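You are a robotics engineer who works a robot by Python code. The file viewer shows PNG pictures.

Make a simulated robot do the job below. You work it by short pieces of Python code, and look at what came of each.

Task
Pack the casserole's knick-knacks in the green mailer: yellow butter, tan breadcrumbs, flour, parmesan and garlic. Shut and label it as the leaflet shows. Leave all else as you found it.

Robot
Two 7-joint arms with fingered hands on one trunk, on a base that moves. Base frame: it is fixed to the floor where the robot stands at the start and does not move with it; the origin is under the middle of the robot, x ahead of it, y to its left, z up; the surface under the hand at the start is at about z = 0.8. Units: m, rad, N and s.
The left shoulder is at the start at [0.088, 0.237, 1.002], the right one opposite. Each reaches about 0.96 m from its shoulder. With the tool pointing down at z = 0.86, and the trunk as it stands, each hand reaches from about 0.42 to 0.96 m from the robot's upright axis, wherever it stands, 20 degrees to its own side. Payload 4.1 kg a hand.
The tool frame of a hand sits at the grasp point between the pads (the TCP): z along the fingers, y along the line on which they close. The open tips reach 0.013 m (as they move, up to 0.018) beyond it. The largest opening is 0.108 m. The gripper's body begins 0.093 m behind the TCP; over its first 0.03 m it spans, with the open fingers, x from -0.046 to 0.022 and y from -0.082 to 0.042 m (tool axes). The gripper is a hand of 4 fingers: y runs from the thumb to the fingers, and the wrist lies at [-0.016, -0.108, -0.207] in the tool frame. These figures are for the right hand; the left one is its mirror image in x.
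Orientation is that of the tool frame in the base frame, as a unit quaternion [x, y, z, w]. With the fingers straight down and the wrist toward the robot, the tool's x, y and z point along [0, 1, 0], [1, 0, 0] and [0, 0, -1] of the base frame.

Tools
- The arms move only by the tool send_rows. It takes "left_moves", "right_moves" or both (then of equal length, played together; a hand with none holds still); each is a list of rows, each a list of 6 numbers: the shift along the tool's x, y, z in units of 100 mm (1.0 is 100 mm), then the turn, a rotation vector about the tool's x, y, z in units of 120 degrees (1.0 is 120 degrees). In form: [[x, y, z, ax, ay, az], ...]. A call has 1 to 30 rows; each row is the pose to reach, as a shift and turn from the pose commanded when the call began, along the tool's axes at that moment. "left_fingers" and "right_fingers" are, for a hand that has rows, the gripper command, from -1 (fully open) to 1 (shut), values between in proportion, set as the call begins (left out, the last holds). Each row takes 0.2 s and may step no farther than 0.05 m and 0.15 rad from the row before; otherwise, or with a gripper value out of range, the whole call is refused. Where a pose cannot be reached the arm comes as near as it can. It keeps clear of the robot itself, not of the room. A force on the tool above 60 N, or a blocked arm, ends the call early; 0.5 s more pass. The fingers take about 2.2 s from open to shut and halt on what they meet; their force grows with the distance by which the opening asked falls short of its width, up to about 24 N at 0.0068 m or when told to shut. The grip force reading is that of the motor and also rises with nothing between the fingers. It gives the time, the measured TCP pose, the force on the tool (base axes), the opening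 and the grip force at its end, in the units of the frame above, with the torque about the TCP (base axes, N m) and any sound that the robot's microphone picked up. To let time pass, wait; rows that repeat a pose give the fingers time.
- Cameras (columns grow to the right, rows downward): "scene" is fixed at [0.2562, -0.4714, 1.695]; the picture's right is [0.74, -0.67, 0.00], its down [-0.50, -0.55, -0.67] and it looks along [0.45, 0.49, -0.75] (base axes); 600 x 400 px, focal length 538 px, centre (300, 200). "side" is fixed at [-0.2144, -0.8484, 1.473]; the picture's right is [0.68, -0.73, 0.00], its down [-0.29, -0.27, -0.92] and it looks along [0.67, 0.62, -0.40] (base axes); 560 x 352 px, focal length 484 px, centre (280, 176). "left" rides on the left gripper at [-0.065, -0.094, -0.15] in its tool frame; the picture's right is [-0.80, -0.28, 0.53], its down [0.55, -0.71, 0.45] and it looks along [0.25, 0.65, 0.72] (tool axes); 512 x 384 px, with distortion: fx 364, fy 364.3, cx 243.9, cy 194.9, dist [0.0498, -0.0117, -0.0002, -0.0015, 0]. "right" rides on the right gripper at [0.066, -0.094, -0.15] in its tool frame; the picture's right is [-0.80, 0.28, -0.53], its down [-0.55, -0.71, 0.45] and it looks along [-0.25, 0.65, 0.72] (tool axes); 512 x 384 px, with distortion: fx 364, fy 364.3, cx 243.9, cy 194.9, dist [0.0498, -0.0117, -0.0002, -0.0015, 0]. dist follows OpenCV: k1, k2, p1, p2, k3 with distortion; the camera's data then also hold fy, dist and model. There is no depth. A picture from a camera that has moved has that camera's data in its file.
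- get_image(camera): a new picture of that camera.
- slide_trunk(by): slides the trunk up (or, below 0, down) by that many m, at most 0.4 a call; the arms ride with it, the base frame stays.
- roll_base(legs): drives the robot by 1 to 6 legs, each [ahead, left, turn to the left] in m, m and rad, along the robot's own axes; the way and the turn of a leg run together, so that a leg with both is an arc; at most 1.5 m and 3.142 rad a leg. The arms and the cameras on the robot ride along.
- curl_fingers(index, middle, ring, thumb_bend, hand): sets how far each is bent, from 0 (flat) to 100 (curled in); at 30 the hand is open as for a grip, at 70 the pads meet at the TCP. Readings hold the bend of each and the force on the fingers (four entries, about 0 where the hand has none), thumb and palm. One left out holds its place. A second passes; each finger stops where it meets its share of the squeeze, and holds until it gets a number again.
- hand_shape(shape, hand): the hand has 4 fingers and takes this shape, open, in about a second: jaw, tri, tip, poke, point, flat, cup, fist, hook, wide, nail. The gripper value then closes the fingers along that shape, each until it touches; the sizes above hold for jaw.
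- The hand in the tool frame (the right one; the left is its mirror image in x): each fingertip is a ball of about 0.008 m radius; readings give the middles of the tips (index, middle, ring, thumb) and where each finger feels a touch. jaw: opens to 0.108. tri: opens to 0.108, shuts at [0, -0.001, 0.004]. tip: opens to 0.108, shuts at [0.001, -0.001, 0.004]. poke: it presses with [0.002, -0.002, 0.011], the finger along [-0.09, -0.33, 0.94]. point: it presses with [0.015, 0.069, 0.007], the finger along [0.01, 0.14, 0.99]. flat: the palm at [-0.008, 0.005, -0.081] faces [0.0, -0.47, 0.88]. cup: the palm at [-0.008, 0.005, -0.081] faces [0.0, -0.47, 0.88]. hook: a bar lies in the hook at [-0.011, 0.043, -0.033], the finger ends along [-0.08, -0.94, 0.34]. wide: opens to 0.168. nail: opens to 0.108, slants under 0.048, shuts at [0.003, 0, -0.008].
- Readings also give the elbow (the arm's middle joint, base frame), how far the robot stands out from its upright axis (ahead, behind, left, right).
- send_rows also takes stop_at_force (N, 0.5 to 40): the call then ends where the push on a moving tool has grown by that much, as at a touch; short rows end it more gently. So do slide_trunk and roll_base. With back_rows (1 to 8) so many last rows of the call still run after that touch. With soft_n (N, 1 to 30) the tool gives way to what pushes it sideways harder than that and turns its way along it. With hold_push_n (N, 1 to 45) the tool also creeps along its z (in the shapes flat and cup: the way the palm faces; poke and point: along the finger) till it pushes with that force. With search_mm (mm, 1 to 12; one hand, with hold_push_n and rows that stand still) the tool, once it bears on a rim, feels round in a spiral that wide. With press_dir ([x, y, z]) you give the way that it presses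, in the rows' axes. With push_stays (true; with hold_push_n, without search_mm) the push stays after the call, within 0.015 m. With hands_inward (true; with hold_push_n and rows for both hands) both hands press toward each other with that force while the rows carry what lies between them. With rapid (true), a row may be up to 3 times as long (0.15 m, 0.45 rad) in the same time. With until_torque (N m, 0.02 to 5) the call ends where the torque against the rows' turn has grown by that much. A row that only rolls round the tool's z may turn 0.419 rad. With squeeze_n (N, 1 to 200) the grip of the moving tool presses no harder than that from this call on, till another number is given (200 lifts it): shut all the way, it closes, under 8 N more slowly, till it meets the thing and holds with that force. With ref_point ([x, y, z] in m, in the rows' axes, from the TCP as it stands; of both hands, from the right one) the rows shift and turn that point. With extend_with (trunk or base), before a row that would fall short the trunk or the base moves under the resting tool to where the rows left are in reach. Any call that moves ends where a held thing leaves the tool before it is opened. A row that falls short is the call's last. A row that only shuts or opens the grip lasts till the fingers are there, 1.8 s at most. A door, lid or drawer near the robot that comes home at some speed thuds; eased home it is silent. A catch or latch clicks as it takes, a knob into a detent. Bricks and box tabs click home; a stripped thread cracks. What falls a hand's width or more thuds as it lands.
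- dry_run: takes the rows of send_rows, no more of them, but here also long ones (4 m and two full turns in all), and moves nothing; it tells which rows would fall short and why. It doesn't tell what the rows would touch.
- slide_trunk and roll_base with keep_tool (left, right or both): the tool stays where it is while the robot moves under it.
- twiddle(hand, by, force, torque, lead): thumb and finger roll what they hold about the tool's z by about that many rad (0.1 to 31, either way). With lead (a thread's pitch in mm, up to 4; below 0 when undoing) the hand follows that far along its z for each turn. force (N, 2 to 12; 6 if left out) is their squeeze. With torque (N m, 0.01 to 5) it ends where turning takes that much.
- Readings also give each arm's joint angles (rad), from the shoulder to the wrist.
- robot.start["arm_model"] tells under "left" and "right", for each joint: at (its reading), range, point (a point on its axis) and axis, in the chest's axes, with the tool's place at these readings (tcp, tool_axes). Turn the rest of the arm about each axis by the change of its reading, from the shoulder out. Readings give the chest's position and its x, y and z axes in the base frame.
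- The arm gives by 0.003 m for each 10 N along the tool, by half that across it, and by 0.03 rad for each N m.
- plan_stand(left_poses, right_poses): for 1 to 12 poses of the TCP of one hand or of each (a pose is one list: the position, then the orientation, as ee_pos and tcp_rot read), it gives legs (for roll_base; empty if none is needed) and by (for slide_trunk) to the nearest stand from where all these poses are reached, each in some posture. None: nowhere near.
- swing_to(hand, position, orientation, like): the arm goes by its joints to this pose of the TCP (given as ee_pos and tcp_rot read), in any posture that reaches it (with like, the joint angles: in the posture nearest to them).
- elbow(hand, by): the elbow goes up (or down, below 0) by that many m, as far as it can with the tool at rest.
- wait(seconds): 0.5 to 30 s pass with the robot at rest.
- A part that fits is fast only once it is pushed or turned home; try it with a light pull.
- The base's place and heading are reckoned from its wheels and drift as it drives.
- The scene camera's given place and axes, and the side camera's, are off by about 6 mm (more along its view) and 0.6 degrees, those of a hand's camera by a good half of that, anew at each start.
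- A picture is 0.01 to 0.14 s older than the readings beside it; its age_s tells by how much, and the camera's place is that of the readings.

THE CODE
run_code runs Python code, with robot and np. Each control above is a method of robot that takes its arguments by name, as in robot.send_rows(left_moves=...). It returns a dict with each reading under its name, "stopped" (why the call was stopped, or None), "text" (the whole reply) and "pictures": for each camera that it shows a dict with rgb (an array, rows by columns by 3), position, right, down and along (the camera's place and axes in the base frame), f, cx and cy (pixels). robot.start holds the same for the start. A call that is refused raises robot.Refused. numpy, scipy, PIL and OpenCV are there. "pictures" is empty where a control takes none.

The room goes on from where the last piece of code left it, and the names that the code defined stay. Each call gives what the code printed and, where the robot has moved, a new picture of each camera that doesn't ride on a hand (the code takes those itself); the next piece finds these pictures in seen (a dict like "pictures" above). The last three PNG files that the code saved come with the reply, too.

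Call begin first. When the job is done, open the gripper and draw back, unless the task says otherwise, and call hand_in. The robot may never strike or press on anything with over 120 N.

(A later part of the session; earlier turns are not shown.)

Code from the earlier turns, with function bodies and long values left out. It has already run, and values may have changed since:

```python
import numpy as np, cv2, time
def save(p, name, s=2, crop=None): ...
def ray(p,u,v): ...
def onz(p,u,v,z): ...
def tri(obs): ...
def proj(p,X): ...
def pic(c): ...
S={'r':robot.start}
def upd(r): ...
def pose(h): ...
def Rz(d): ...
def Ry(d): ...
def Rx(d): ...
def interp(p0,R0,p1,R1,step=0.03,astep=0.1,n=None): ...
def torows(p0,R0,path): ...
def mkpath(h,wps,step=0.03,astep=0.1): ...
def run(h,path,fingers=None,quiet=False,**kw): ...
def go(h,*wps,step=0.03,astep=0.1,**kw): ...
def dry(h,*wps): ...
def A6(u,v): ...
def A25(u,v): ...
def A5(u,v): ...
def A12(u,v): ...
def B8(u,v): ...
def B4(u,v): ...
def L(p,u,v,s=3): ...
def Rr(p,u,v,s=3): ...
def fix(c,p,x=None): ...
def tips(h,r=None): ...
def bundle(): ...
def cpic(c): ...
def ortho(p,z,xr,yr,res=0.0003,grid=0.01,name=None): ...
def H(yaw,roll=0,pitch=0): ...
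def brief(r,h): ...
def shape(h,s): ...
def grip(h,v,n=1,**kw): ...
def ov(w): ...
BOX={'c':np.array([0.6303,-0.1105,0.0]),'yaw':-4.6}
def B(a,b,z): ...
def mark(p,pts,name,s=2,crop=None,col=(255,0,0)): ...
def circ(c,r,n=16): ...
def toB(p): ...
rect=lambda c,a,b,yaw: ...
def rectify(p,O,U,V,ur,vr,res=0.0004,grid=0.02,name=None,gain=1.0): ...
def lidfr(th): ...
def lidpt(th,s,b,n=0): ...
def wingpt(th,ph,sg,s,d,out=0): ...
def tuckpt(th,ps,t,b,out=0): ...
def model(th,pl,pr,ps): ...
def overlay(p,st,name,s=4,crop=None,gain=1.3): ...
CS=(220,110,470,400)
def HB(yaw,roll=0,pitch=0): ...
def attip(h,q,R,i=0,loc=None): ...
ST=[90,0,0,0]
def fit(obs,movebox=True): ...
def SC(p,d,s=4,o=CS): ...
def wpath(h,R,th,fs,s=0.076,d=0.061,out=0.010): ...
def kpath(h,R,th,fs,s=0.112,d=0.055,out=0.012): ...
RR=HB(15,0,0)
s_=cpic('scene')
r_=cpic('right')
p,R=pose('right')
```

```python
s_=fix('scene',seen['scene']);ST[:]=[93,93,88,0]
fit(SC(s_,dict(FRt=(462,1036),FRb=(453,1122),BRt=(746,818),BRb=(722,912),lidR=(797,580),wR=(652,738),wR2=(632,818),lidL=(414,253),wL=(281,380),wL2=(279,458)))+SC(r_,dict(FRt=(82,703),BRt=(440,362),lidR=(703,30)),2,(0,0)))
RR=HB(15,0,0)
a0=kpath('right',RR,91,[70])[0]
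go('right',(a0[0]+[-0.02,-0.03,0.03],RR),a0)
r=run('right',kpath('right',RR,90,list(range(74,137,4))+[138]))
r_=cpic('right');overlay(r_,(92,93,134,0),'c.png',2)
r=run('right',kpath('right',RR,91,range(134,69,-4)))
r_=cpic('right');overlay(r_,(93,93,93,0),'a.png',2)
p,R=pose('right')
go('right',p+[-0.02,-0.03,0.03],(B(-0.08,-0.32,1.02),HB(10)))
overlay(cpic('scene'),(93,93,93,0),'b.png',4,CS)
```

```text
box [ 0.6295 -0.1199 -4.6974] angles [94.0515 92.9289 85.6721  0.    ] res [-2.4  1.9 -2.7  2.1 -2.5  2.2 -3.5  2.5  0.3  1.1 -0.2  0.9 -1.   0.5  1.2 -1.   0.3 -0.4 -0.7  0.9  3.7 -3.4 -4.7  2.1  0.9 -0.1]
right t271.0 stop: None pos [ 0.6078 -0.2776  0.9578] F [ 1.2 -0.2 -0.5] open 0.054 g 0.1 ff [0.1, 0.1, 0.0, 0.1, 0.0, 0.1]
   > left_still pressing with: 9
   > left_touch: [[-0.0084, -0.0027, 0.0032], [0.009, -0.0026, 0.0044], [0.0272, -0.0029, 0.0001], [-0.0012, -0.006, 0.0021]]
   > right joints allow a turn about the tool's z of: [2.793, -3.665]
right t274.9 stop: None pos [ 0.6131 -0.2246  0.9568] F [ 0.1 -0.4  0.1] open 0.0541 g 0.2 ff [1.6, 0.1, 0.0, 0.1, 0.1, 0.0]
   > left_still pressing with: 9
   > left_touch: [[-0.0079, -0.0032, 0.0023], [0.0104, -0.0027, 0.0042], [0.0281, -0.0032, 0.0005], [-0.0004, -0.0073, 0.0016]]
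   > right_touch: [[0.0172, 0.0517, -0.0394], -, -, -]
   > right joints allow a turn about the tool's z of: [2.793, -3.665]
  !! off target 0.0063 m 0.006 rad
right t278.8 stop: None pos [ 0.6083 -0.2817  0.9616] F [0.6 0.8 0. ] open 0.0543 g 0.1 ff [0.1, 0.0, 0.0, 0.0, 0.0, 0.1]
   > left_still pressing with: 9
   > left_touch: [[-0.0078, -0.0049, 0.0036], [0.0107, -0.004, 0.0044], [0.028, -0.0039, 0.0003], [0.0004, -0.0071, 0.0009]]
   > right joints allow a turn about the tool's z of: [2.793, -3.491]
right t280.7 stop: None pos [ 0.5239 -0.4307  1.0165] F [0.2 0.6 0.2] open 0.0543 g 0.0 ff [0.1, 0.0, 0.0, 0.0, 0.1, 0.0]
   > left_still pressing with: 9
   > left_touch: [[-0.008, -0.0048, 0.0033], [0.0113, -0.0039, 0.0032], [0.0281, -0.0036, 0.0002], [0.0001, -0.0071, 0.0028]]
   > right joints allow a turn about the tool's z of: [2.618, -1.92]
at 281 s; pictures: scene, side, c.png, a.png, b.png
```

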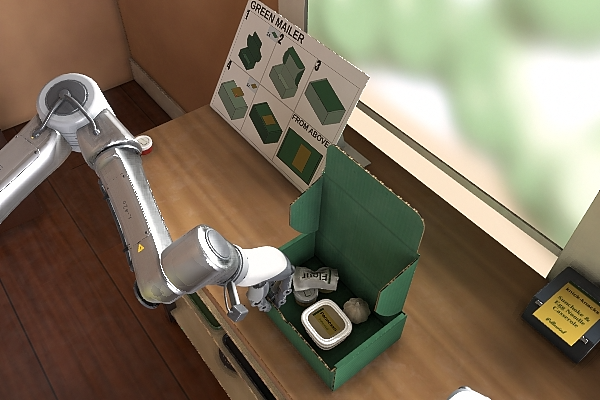

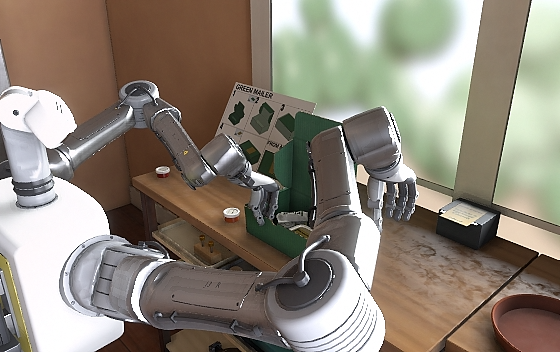

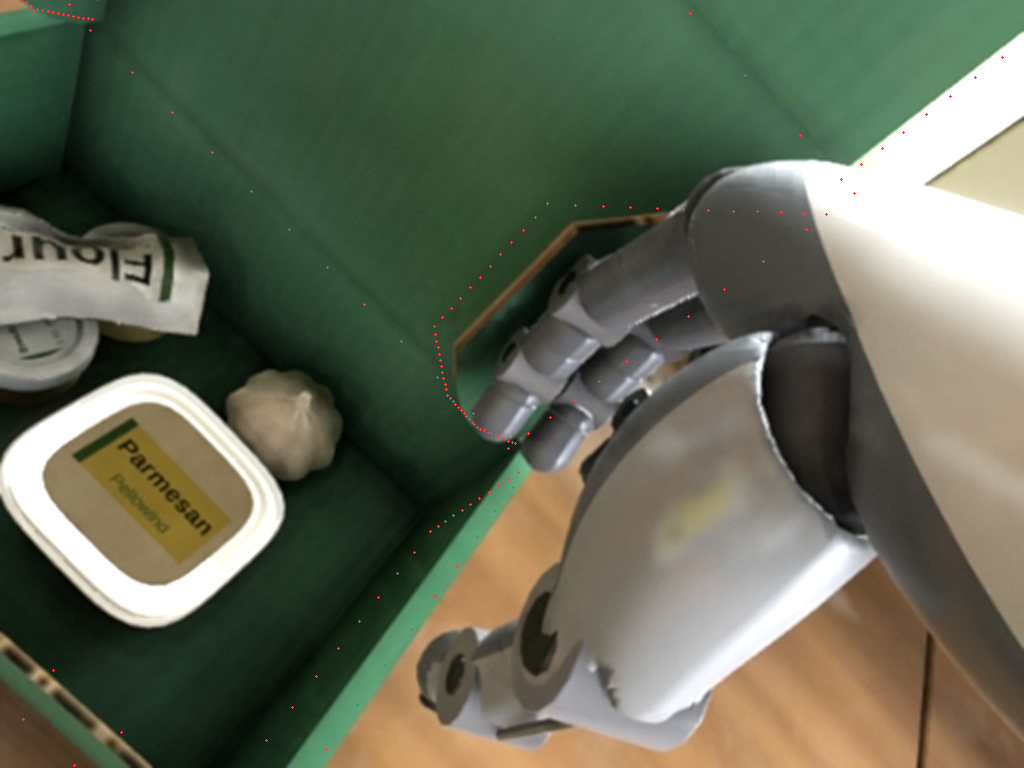

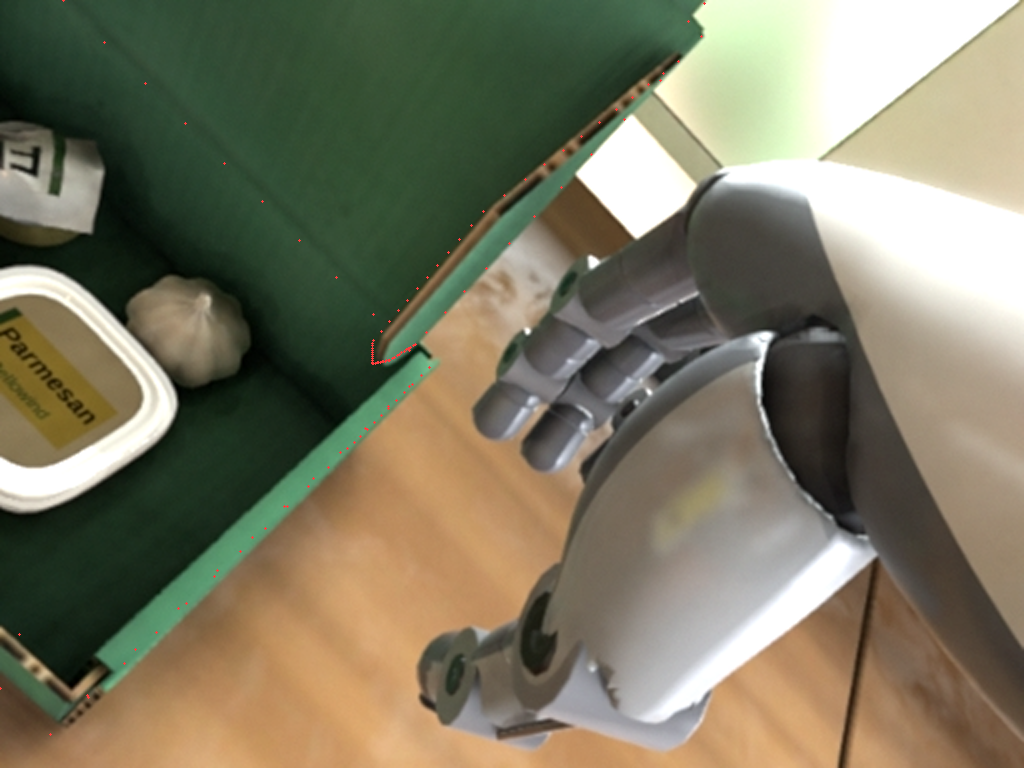

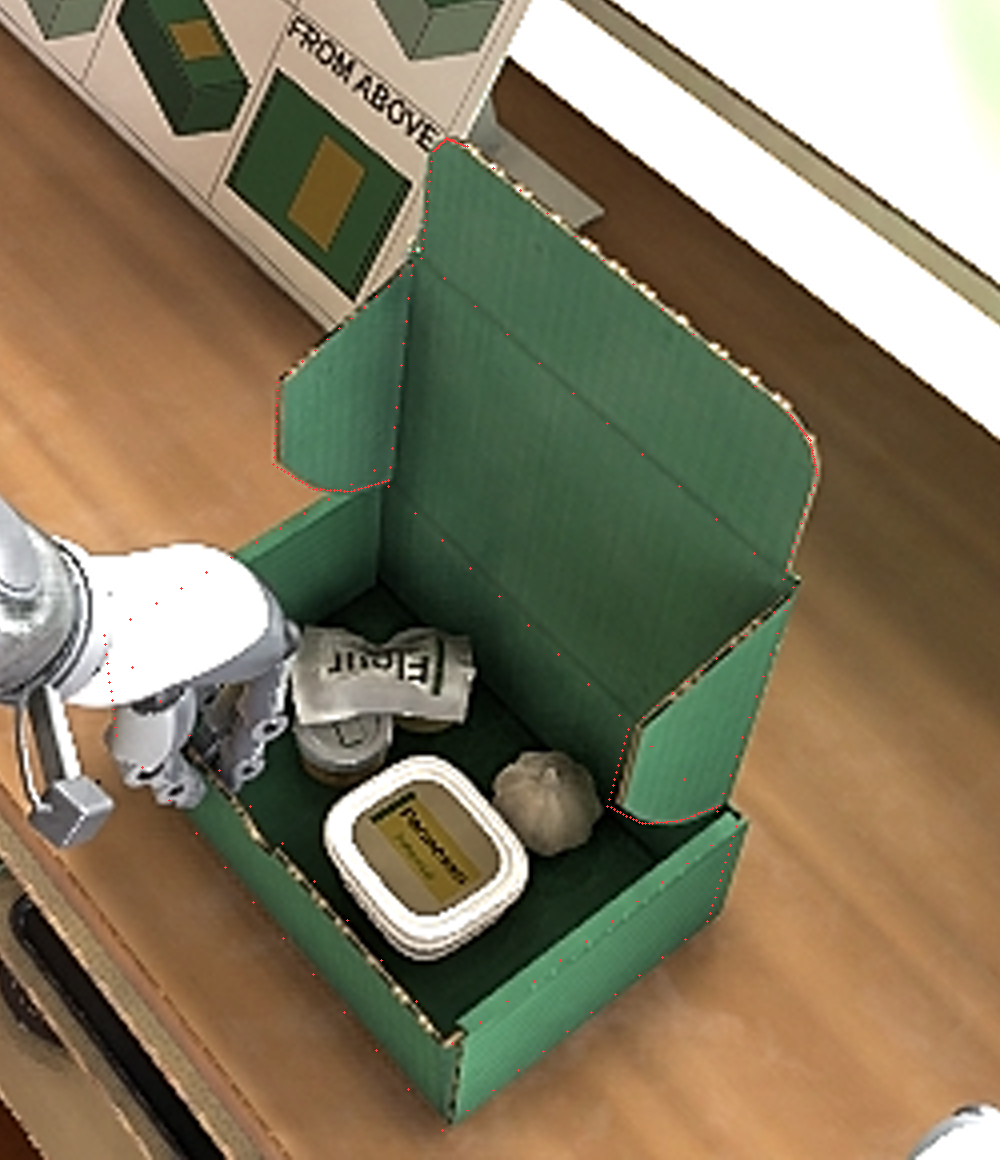

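```python
grip('left',ov(0.04),n=2)
p,R=pose('left')
go('left',p+[0,0,0.05],step=0.012)
go('left',(B(-0.09,0.13,0.98),HB(-15)))
l_=cpic('left');s_=cpic('scene')
overlay(l_,(93,93,92,0),'a.png',2);overlay(s_,(93,93,92,0),'b.png',4,CS)
rectify(s_,B(0,0,0.836),Rz(BOX['yaw']).apply([0,-1,0]),Rz(BOX['yaw']).apply([1,0,0]),(-0.14,0.14),(-0.09,0.09),res=0.0003,name='c.png',gain=1.3);
```

```text
left t282.5 stop: None pos [ 0.5577 -0.0661  0.8642] F [ 0.7  0.2 -0.5] open 0.0386 g 0.1 ff [0.0, 0.0, 0.1, 0.0, 0.0, 0.0]
   > left_mean force: [0.64, -0.09, 2.65]
   > right_mean force: [0.07, 0.1, -0.09]
   > left joints allow a turn about the tool's z of: [4.363, -1.745]
left t283.8 stop: None pos [ 0.5567 -0.0674  0.9134] F [0.3 0.1 0.4] open 0.0407 g 0.1 ff [0.1, 0.0, 0.0, 0.1, 0.0, 0.1]
   > left joints allow a turn about the tool's z of: [4.363, -1.745]
left t285.1 stop: None pos [0.5476 0.0166 0.9785] F [-0.2 -0.1  0.4] open 0.0407 g 0.1 ff [0.0, 0.2, 0.1, 0.0, 0.0, 0.0]
   > left joints allow a turn about the tool's z of: [4.014, -2.443]
at 285 s; pictures: scene, side, a.png, b.png, c.png
```

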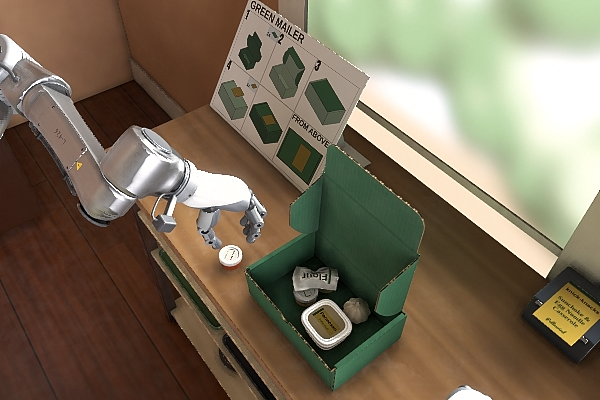

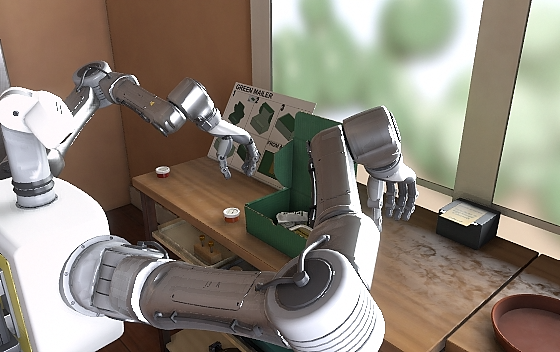

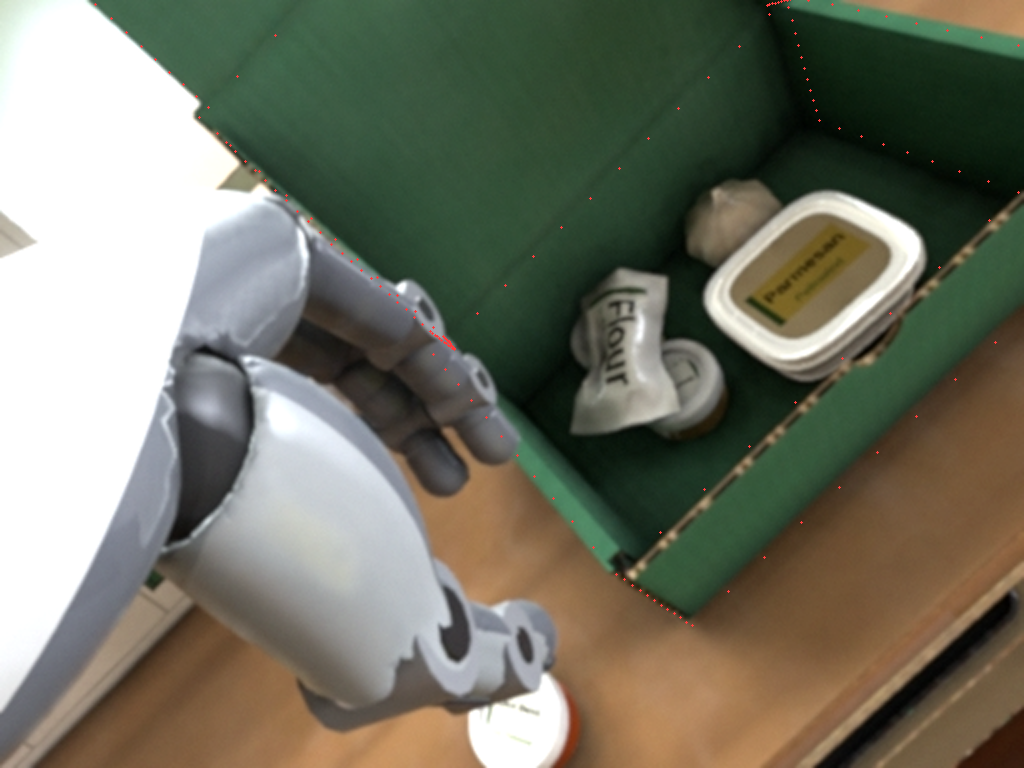

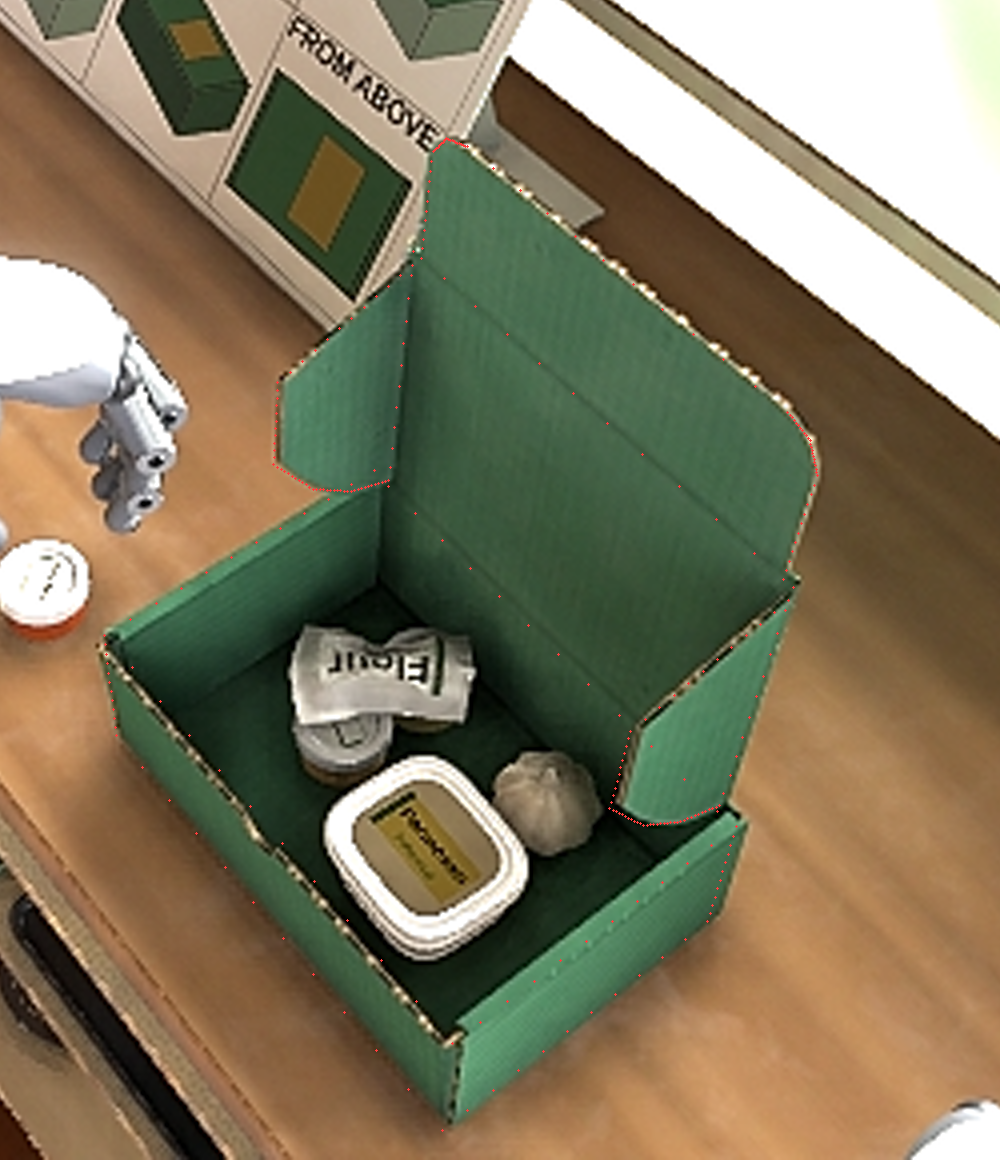

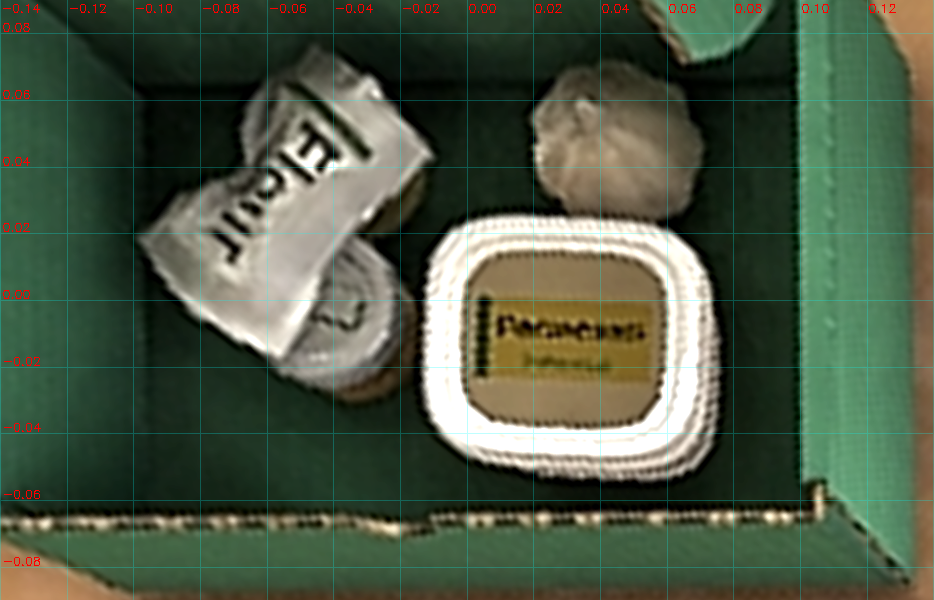

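```python
ST[:]=[93,93,92,0]
fit(SC(s_,dict(FLt=(105,642),FLb=(122,737),FRt=(462,1036),FRb=(453,1122),BRt=(746,818),BRb=(722,912),lidR=(797,580),wR=(638,725),wR2=(620,803),lidL=(414,253),wL=(281,380),wL2=(279,458)))+SC(l_,dict(FLb=(692,616),FLt=(622,575),lidL=(195,113)),2,(0,0)))
go('left',(B(-0.08,0.30,1.02),HB(-30)))
shape('right','poke')
RR=HB(0,12,0)
go('right',(B(-0.09,-0.15,1.06),RR),attip('right',(-0.03,0.06,0.95),RR),attip('right',(-0.008,0.088,0.88),RR),step=0.025)
print(toB(tips('right')[0]),S['r']['right_joint angles'])
r_=cpic('right');overlay(r_,ST,'a.png',2);overlay(cpic('scene'),ST,'b.png',4,CS)
```

```text
box [ 0.6323 -0.1209 -3.8121] angles [93.2724 92.167  92.3854  0.    ] res [ 0.9 -1.3 -0.4  0.2  0.8  1.   0.2  1.2 -0.7  0.5 -1.8  0.8  1.2 -0.1  0.7 -0.3 -0.1 -0.3  0.6 -1.  -0.1 -0.  -0.8  1.   0.9  2.6 -1.7 -3.2  1.2  2.3]
left t286.8 stop: None pos [0.5763 0.1845 1.0255] F [0.6 0.5 0.2] open 0.0407 g 0.0 ff [0.1, 0.0, 0.0, 0.0, 0.1, 0.0]
   > left joints allow a turn about the tool's z of: [3.316, -3.142]
  !! off target 0.0067 m 0.009 rad
[[ 0.0026  0.0062  0.0052]
 [-0.009  -0.0028 -0.05  ]
 [-0.0269 -0.0077 -0.0558]
 [ 0.007  -0.0011 -0.0434]]
right t293.6 stop: None pos [ 0.6217 -0.0358  0.8866] F [-0.4 -0.3 -0.9] open 0.0001 g 0.0 ff [0.0, 0.0, 0.0, 0.0, 0.0, 0.0]
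   > right joints allow a turn about the tool's z of: [2.269, -4.363]
[-0.0152  0.0862  0.8832] [1.36, 0.824, -1.066, 2.159, 0.958, -1.566, 1.689]
at 294 s; pictures: scene, side, a.png, b.png
```

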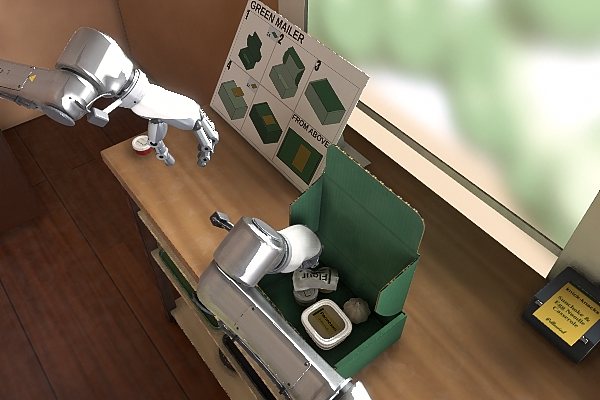

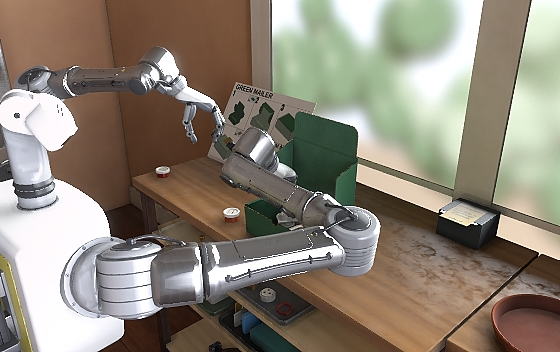

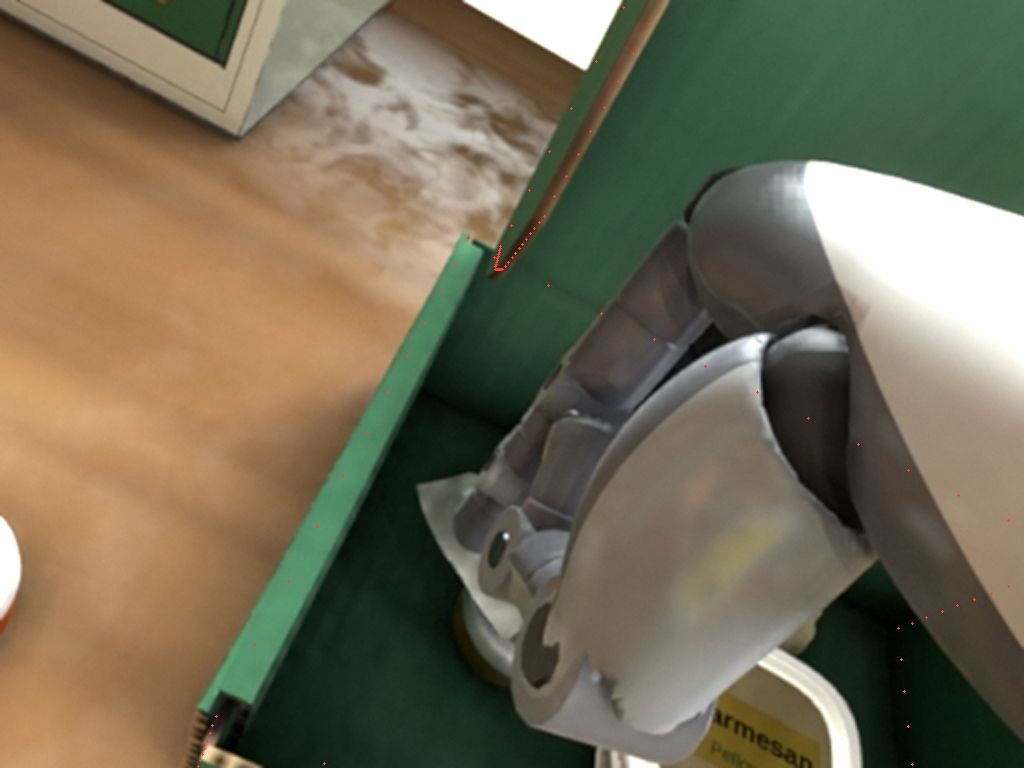

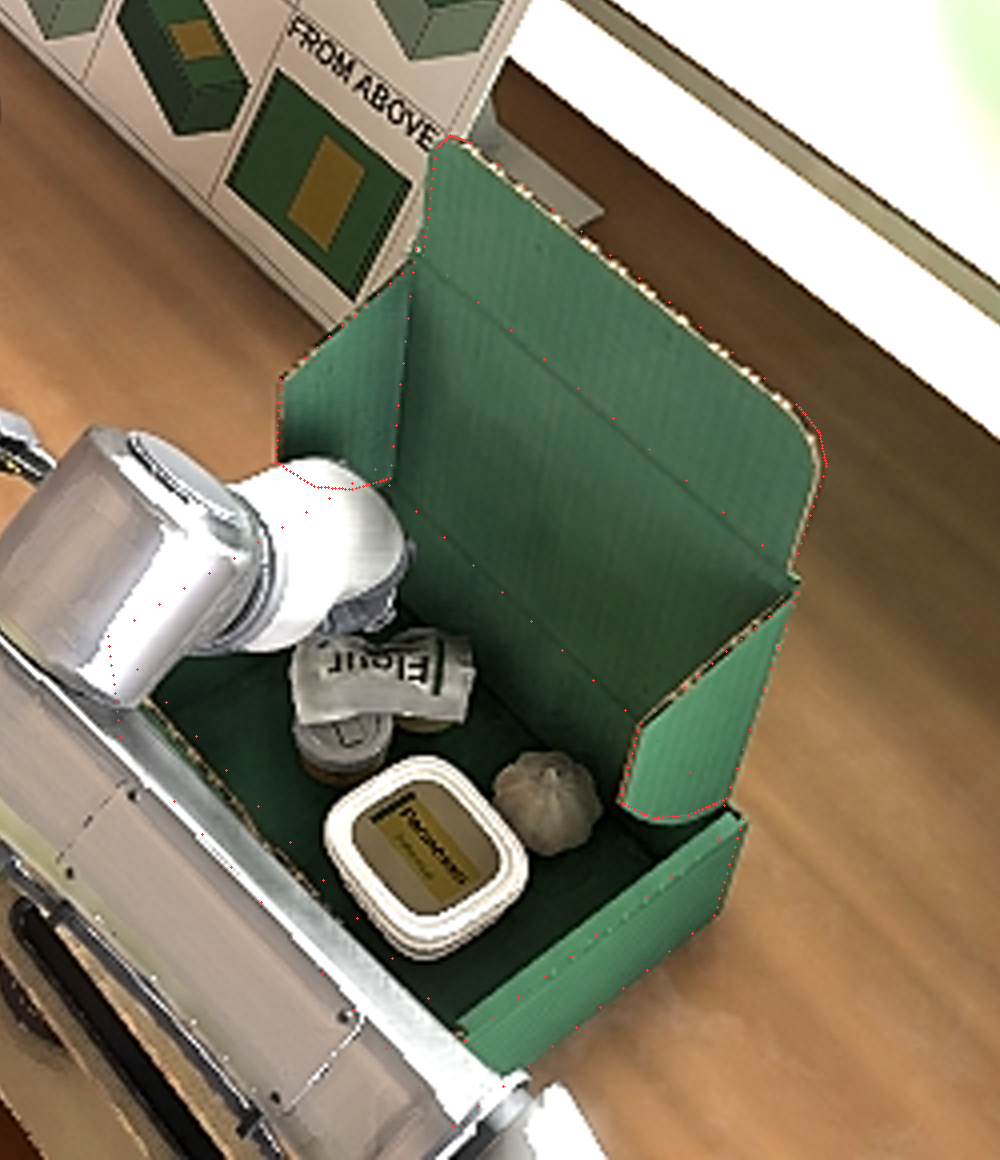

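```python
c_,e_=tri([(r_,209,243),(s_,220+303/4,110+627/4),(l_,285.5,217)]);print(toB(c_),e_)
RR=HB(0,17,-15)
go('right',attip('right',(0.03,0.092,0.868),RR),step=0.008,astep=0.05,stop_at_force=2.5)
go('right',attip('right',(0.038,0.096,0.856),RR),step=0.005,stop_at_force=2.5)
print(toB(tips('right')[0]))
save(pic('right'),'a.png')
```

```text
[0.0176 0.1012 0.8335] [0.0001 0.0009 0.001 ]
right t296.0 stop: None pos [ 0.6663 -0.0356  0.8715] F [ 0.3 -0.1 -0.5] open 0.0001 g 0.0 ff [0.1, 0.0, 0.1, 0.0, 0.0, 0.0]
   > right joints allow a turn about the tool's z of: [1.396, -1.222]
right t297.1 stop: None pos [ 0.6762 -0.0279  0.8569] F [0.8 0.  0.2] open 0.0001 g 0.0 ff [0.1, 0.1, 0.1, 0.0, 0.0, 0.0]
   > right joints allow a turn about the tool's z of: [1.396, -1.222]
[0.0396 0.0979 0.8541]
at 297 s; pictures: scene, side, a.png
```

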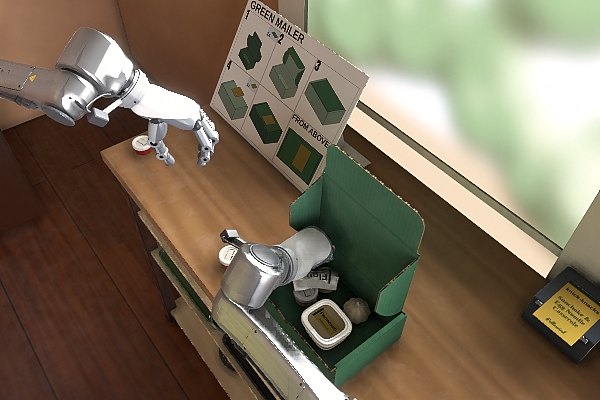

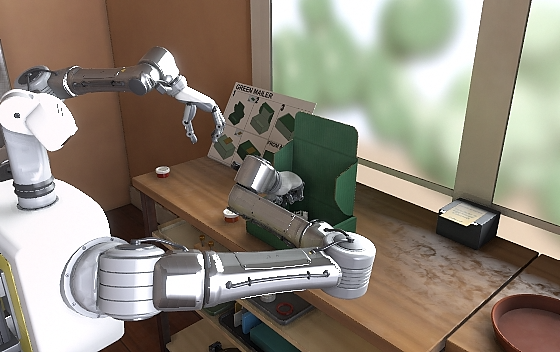

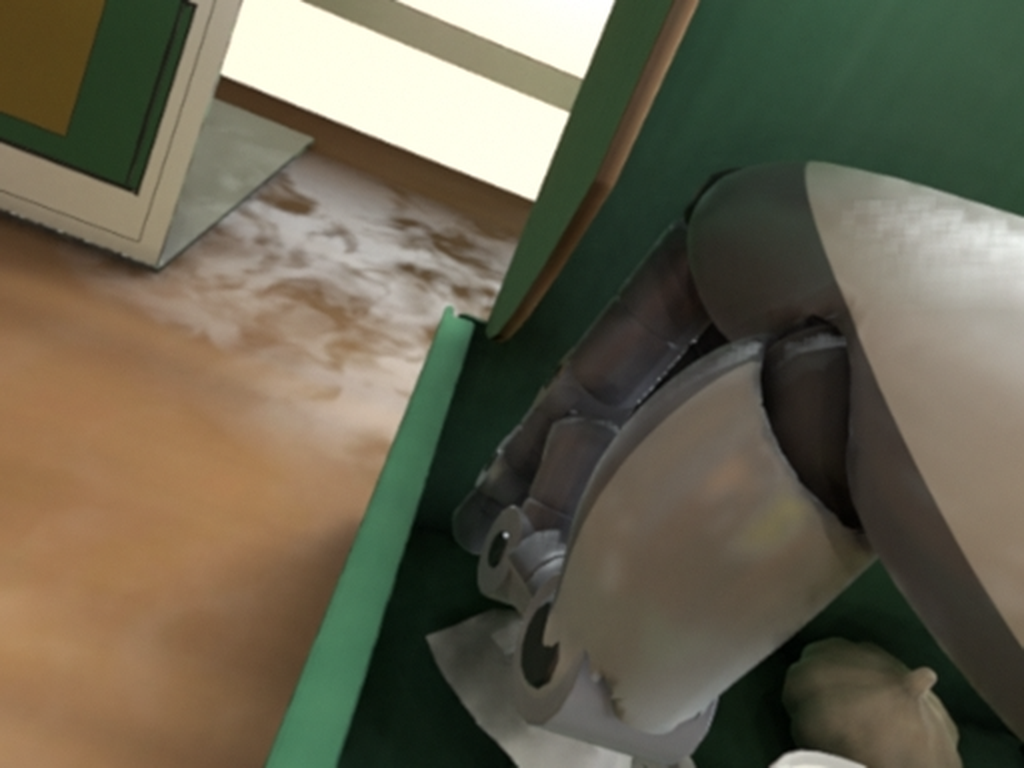

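```python
go('right',attip('right',(0.039,0.096,0.836),RR),step=0.004,stop_at_force=2.5)
print(toB(tips('right')[0]))
go('right',attip('right',(0.022,0.078,0.837),RR),attip('right',(0.016,0.072,0.838),RR),step=0.003,stop_at_force=2.5)
print(toB(tips('right')[0]))
save(pic('right'),'a.png')
go('right',attip('right',(0.02,0.086,0.84),RR),attip('right',(0.01,0.086,0.88),RR),step=0.006)
go('right',attip('right',(-0.03,0.06,0.95),RR),(B(-0.1,-0.2,1.04),HB(0)),(B(-0.08,-0.32,1.04),HB(10)),step=0.025)
s_=cpic('scene')
rectify(s_,B(0,0,0.836),Rz(BOX['yaw']).apply([0,-1,0]),Rz(BOX['yaw']).apply([1,0,0]),(-0.14,0.14),(-0.09,0.09),res=0.0003,name='c.png',gain=1.3);
```

```text
right t298.5 stop: None pos [ 0.6749 -0.0307  0.8394] F [ 0.6 -0.3 -0.2] open 0.0001 g 0.1 ff [0.0, 0.0, 0.1, 0.0, 0.0, 0.1]
   > right joints allow a turn about the tool's z of: [1.396, -1.396]
[0.0385 0.095  0.8366]
right t301.1 stop: None pos [ 0.6521 -0.0504  0.8411] F [ 0.3 -0.6  0.1] open 0.0001 g 0.0 ff [0.0, 0.1, 0.1, 0.0, 0.0, 0.1]
   > right joints allow a turn about the tool's z of: [1.222, -1.396]
[0.0171 0.0738 0.8383]
right t303.6 stop: None pos [ 0.6454 -0.0397  0.8821] F [-0.2  0.5 -0.2] open 0.0001 g 0.1 ff [0.1, 0.0, 0.1, 0.1, 0.1, 0.0]
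   > right joints allow a turn about the tool's z of: [1.222, -1.222]
right t309.0 stop: None pos [ 0.5319 -0.4319  1.0371] F [-0.1 -0.6  0.9] open 0.0001 g 0.0 ff [0.0, 0.0, 0.0, 0.0, 0.0, 0.1]
   > right joints allow a turn about the tool's z of: [2.793, -1.92]
  !! off target 0.0042 m 0.007 rad
at 309 s; pictures: scene, side, a.png, c.png
```

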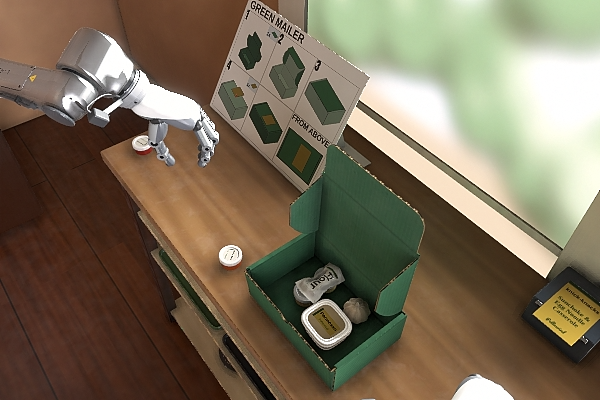

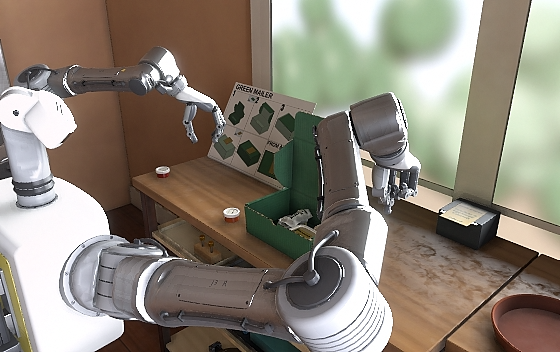

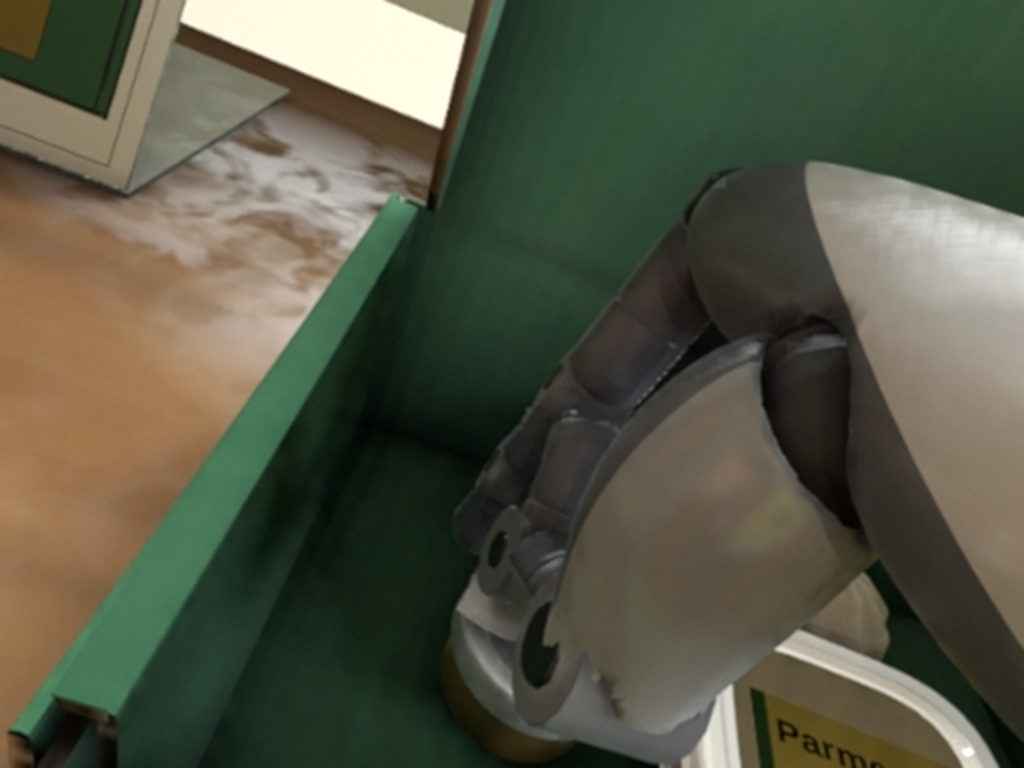

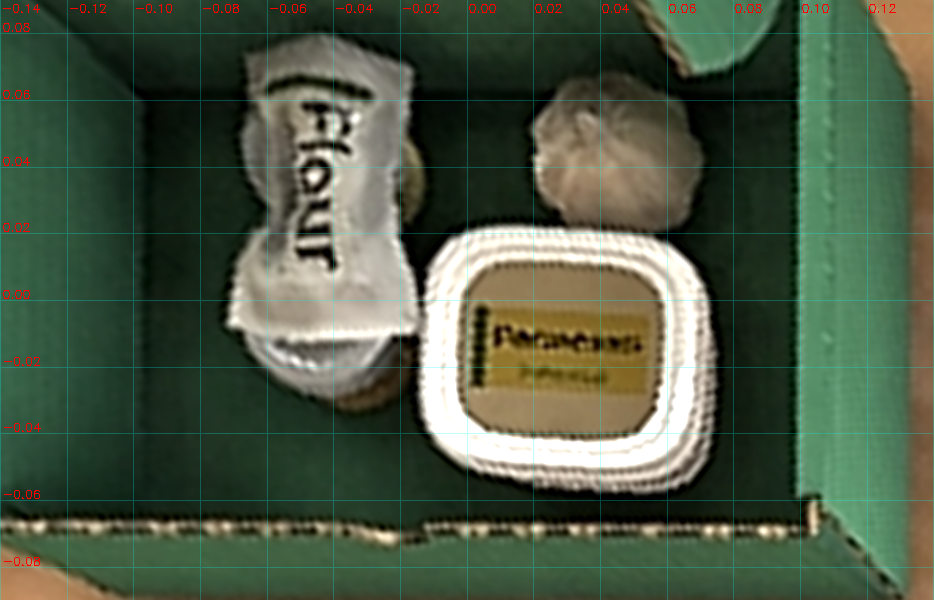

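```python
shape('left','tri');grip('left',ov(0.04))
PIN=(0,-0.003,0.004)
def tpose(th,ps,pitch,t=0.058,b=0.0): return attip('left',tuckpt(th,ps,t,b),HB(0,0,pitch),loc=PIN)
up=(tpose(93,0,0)[0]+[0,0,0.06],HB(0))
dry('left',(B(-0.03,0.2,1.17),HB(0)),up,tpose(93,0,0),tpose(88,30,-25),tpose(88,60,-45),tpose(90,90,-65),tpose(92,112,-75))
go('left',(B(-0.03,0.2,1.17),HB(0)),up)
go('left',tpose(93,0,0),step=0.01,stop_at_force=3)
go('left',tpose(93,0,0),step=0.01)
print(S['r']['left_joint angles'],[toB(q) for q in tips('left')])
l_=cpic('left');overlay(l_,ST,'a.png',2)
```

```text
[[-0.009   0.0604  0.0043]
 [ 0.0093  0.0612  0.0051]
 [ 0.0277 -0.0089 -0.0554]
 [ 0.0068 -0.0598  0.0024]]
left t311.8 stop: None pos [0.5761 0.1842 1.0256] F [ 0.3 -0.2  0.5] open 0.0374 g 0.1 ff [0.0, 0.1, 0.1, 0.0, 0.0, 0.0]
   > left_mean force: [-0.22, 0.0, 0.09]
   > right_mean force: [0.03, -0.08, 0.05]
   > left joints allow a turn about the tool's z of: [3.316, -3.142]
every row is in reach
left fingertips at the last pose, as now bent (base frame): [[0.669, -0.131, 1.043], [0.67, -0.112, 1.044], [0.6, -0.09, 1.028], [0.656, -0.119, 0.995]]
left t315.5 stop: None pos [ 0.7241 -0.1244  1.1574] F [0.8 0.  0. ] open 0.0385 g 0.1 ff [0.0, 0.0, 0.0, 0.1, 0.0, 0.0]
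   > left joints allow a turn about the tool's z of: [0.873, -0.349]
  !! off target 0.0052 m 0.005 rad
left t318.7 stop: None pos [ 0.7287 -0.1285  1.1012] F [ 0.  -0.1 -0.9] open 0.0385 g 0.0 ff [0.0, 0.1, 0.0, 0.0, 0.0, 0.0]
   > left joints allow a turn about the tool's z of: [1.222, -0.524]
left t319.5 stop: None pos [ 0.724  -0.1281  1.1018] F [ 0.6 -0.7  0.1] open 0.0385 g 0.1 ff [0.0, 0.0, 0.0, 0.0, 0.0, 0.0]
   > left joints allow a turn about the tool's z of: [1.222, -0.524]
[2.096, 0.365, -1.384, 1.091, 1.501, -1.419, 1.136] [array([ 0.12  , -0.0099,  1.0976]), array([0.1204, 0.0087, 1.098 ]), array([0.0842, 0.0261, 1.1613]), array([0.0635, 0.0009, 1.0986])]
at 319 s; pictures: scene, side, a.png
```

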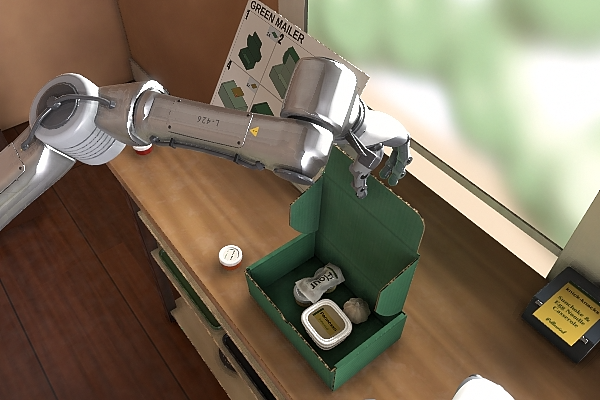

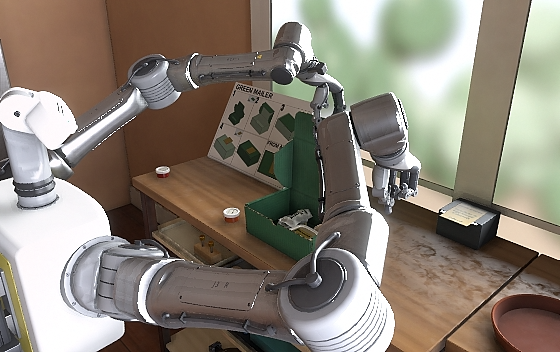

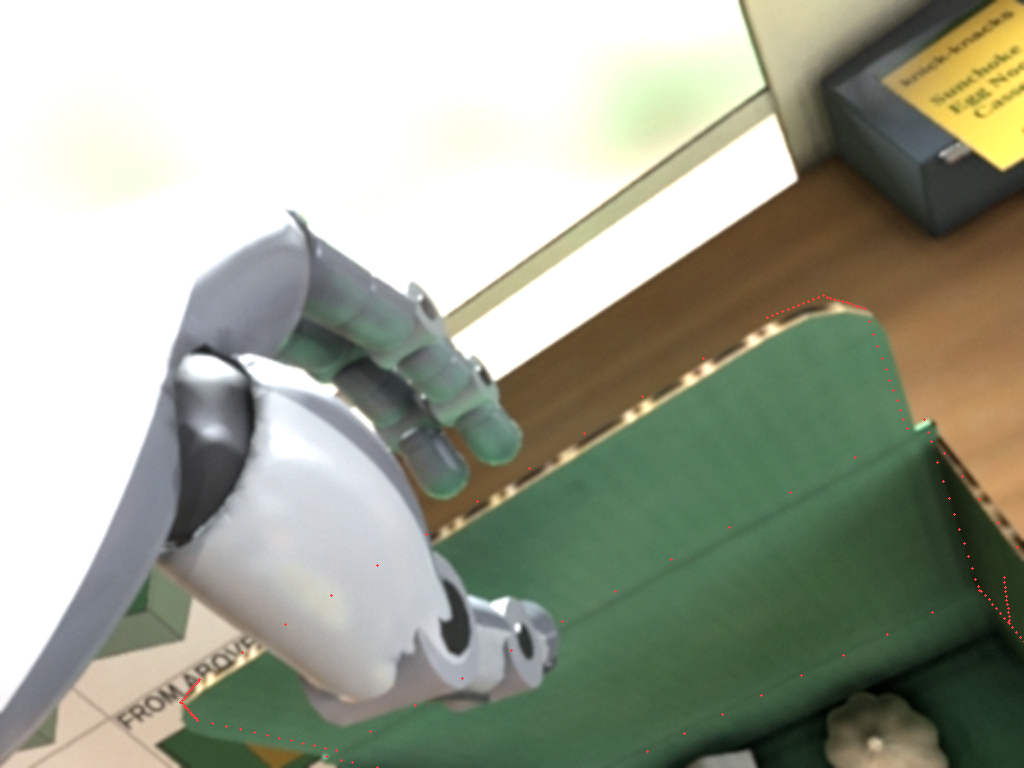

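```python
r=grip('left',1,n=3,squeeze_n=14)
KF=np.array([[0,93,0],[10,88,-15],[20,85,-28],[45,84,-47],[60,85,-56],[90,88,-70],[115,92,-82]])
def tp(ps): return tpose(np.interp(ps,KF[:,0],KF[:,1]),ps,np.interp(ps,KF[:,0],KF[:,2]))
r=run('left',[tp(p) for p in list(range(2,21,2))+list(np.arange(22.5,46,2.5))])
l_=cpic('left');overlay(l_,(84,93,92,45),'a.png',2);overlay(cpic('scene'),(84,93,92,45),'b.png',4,CS)
```

```text
left t321.8 stop: None pos [ 0.724  -0.128   1.1016] F [-1.2  0.8  0.2] open 0.0 g 14.3 ff [7.4, 4.7, 0.1, 0.0, 12.3, 0.0]
   > left_mean force: [-0.26, 0.08, 0.09]
   > left_touch: [[-0.0099, -0.0004, 0.0042], [0.0096, 0.0005, 0.0028], -, [-0.0012, -0.0029, 0.003]]
   > right_mean force: [0.03, -0.1, -0.04]
   > left joints allow a turn about the tool's z of: [1.222, -0.524]
left t326.3 stop: None pos [ 0.6454 -0.1208  1.0874] F [-3.5 -1.3 11.4] open 0.0 g 14.5 ff [11.8, 5.4, 0.0, 0.0, 14.3, 0.1]
   > left_touch: [[-0.01, 0.0008, 0.0043], [0.0094, 0.0016, 0.0025], -, [-0.0008, -0.0015, 0.0044]]
   > left joints allow a turn about the tool's z of: [3.142, -1.222]
  !! off target 0.0078 m 0.010 rad
at 326 s; pictures: scene, side, a.png, b.png
```

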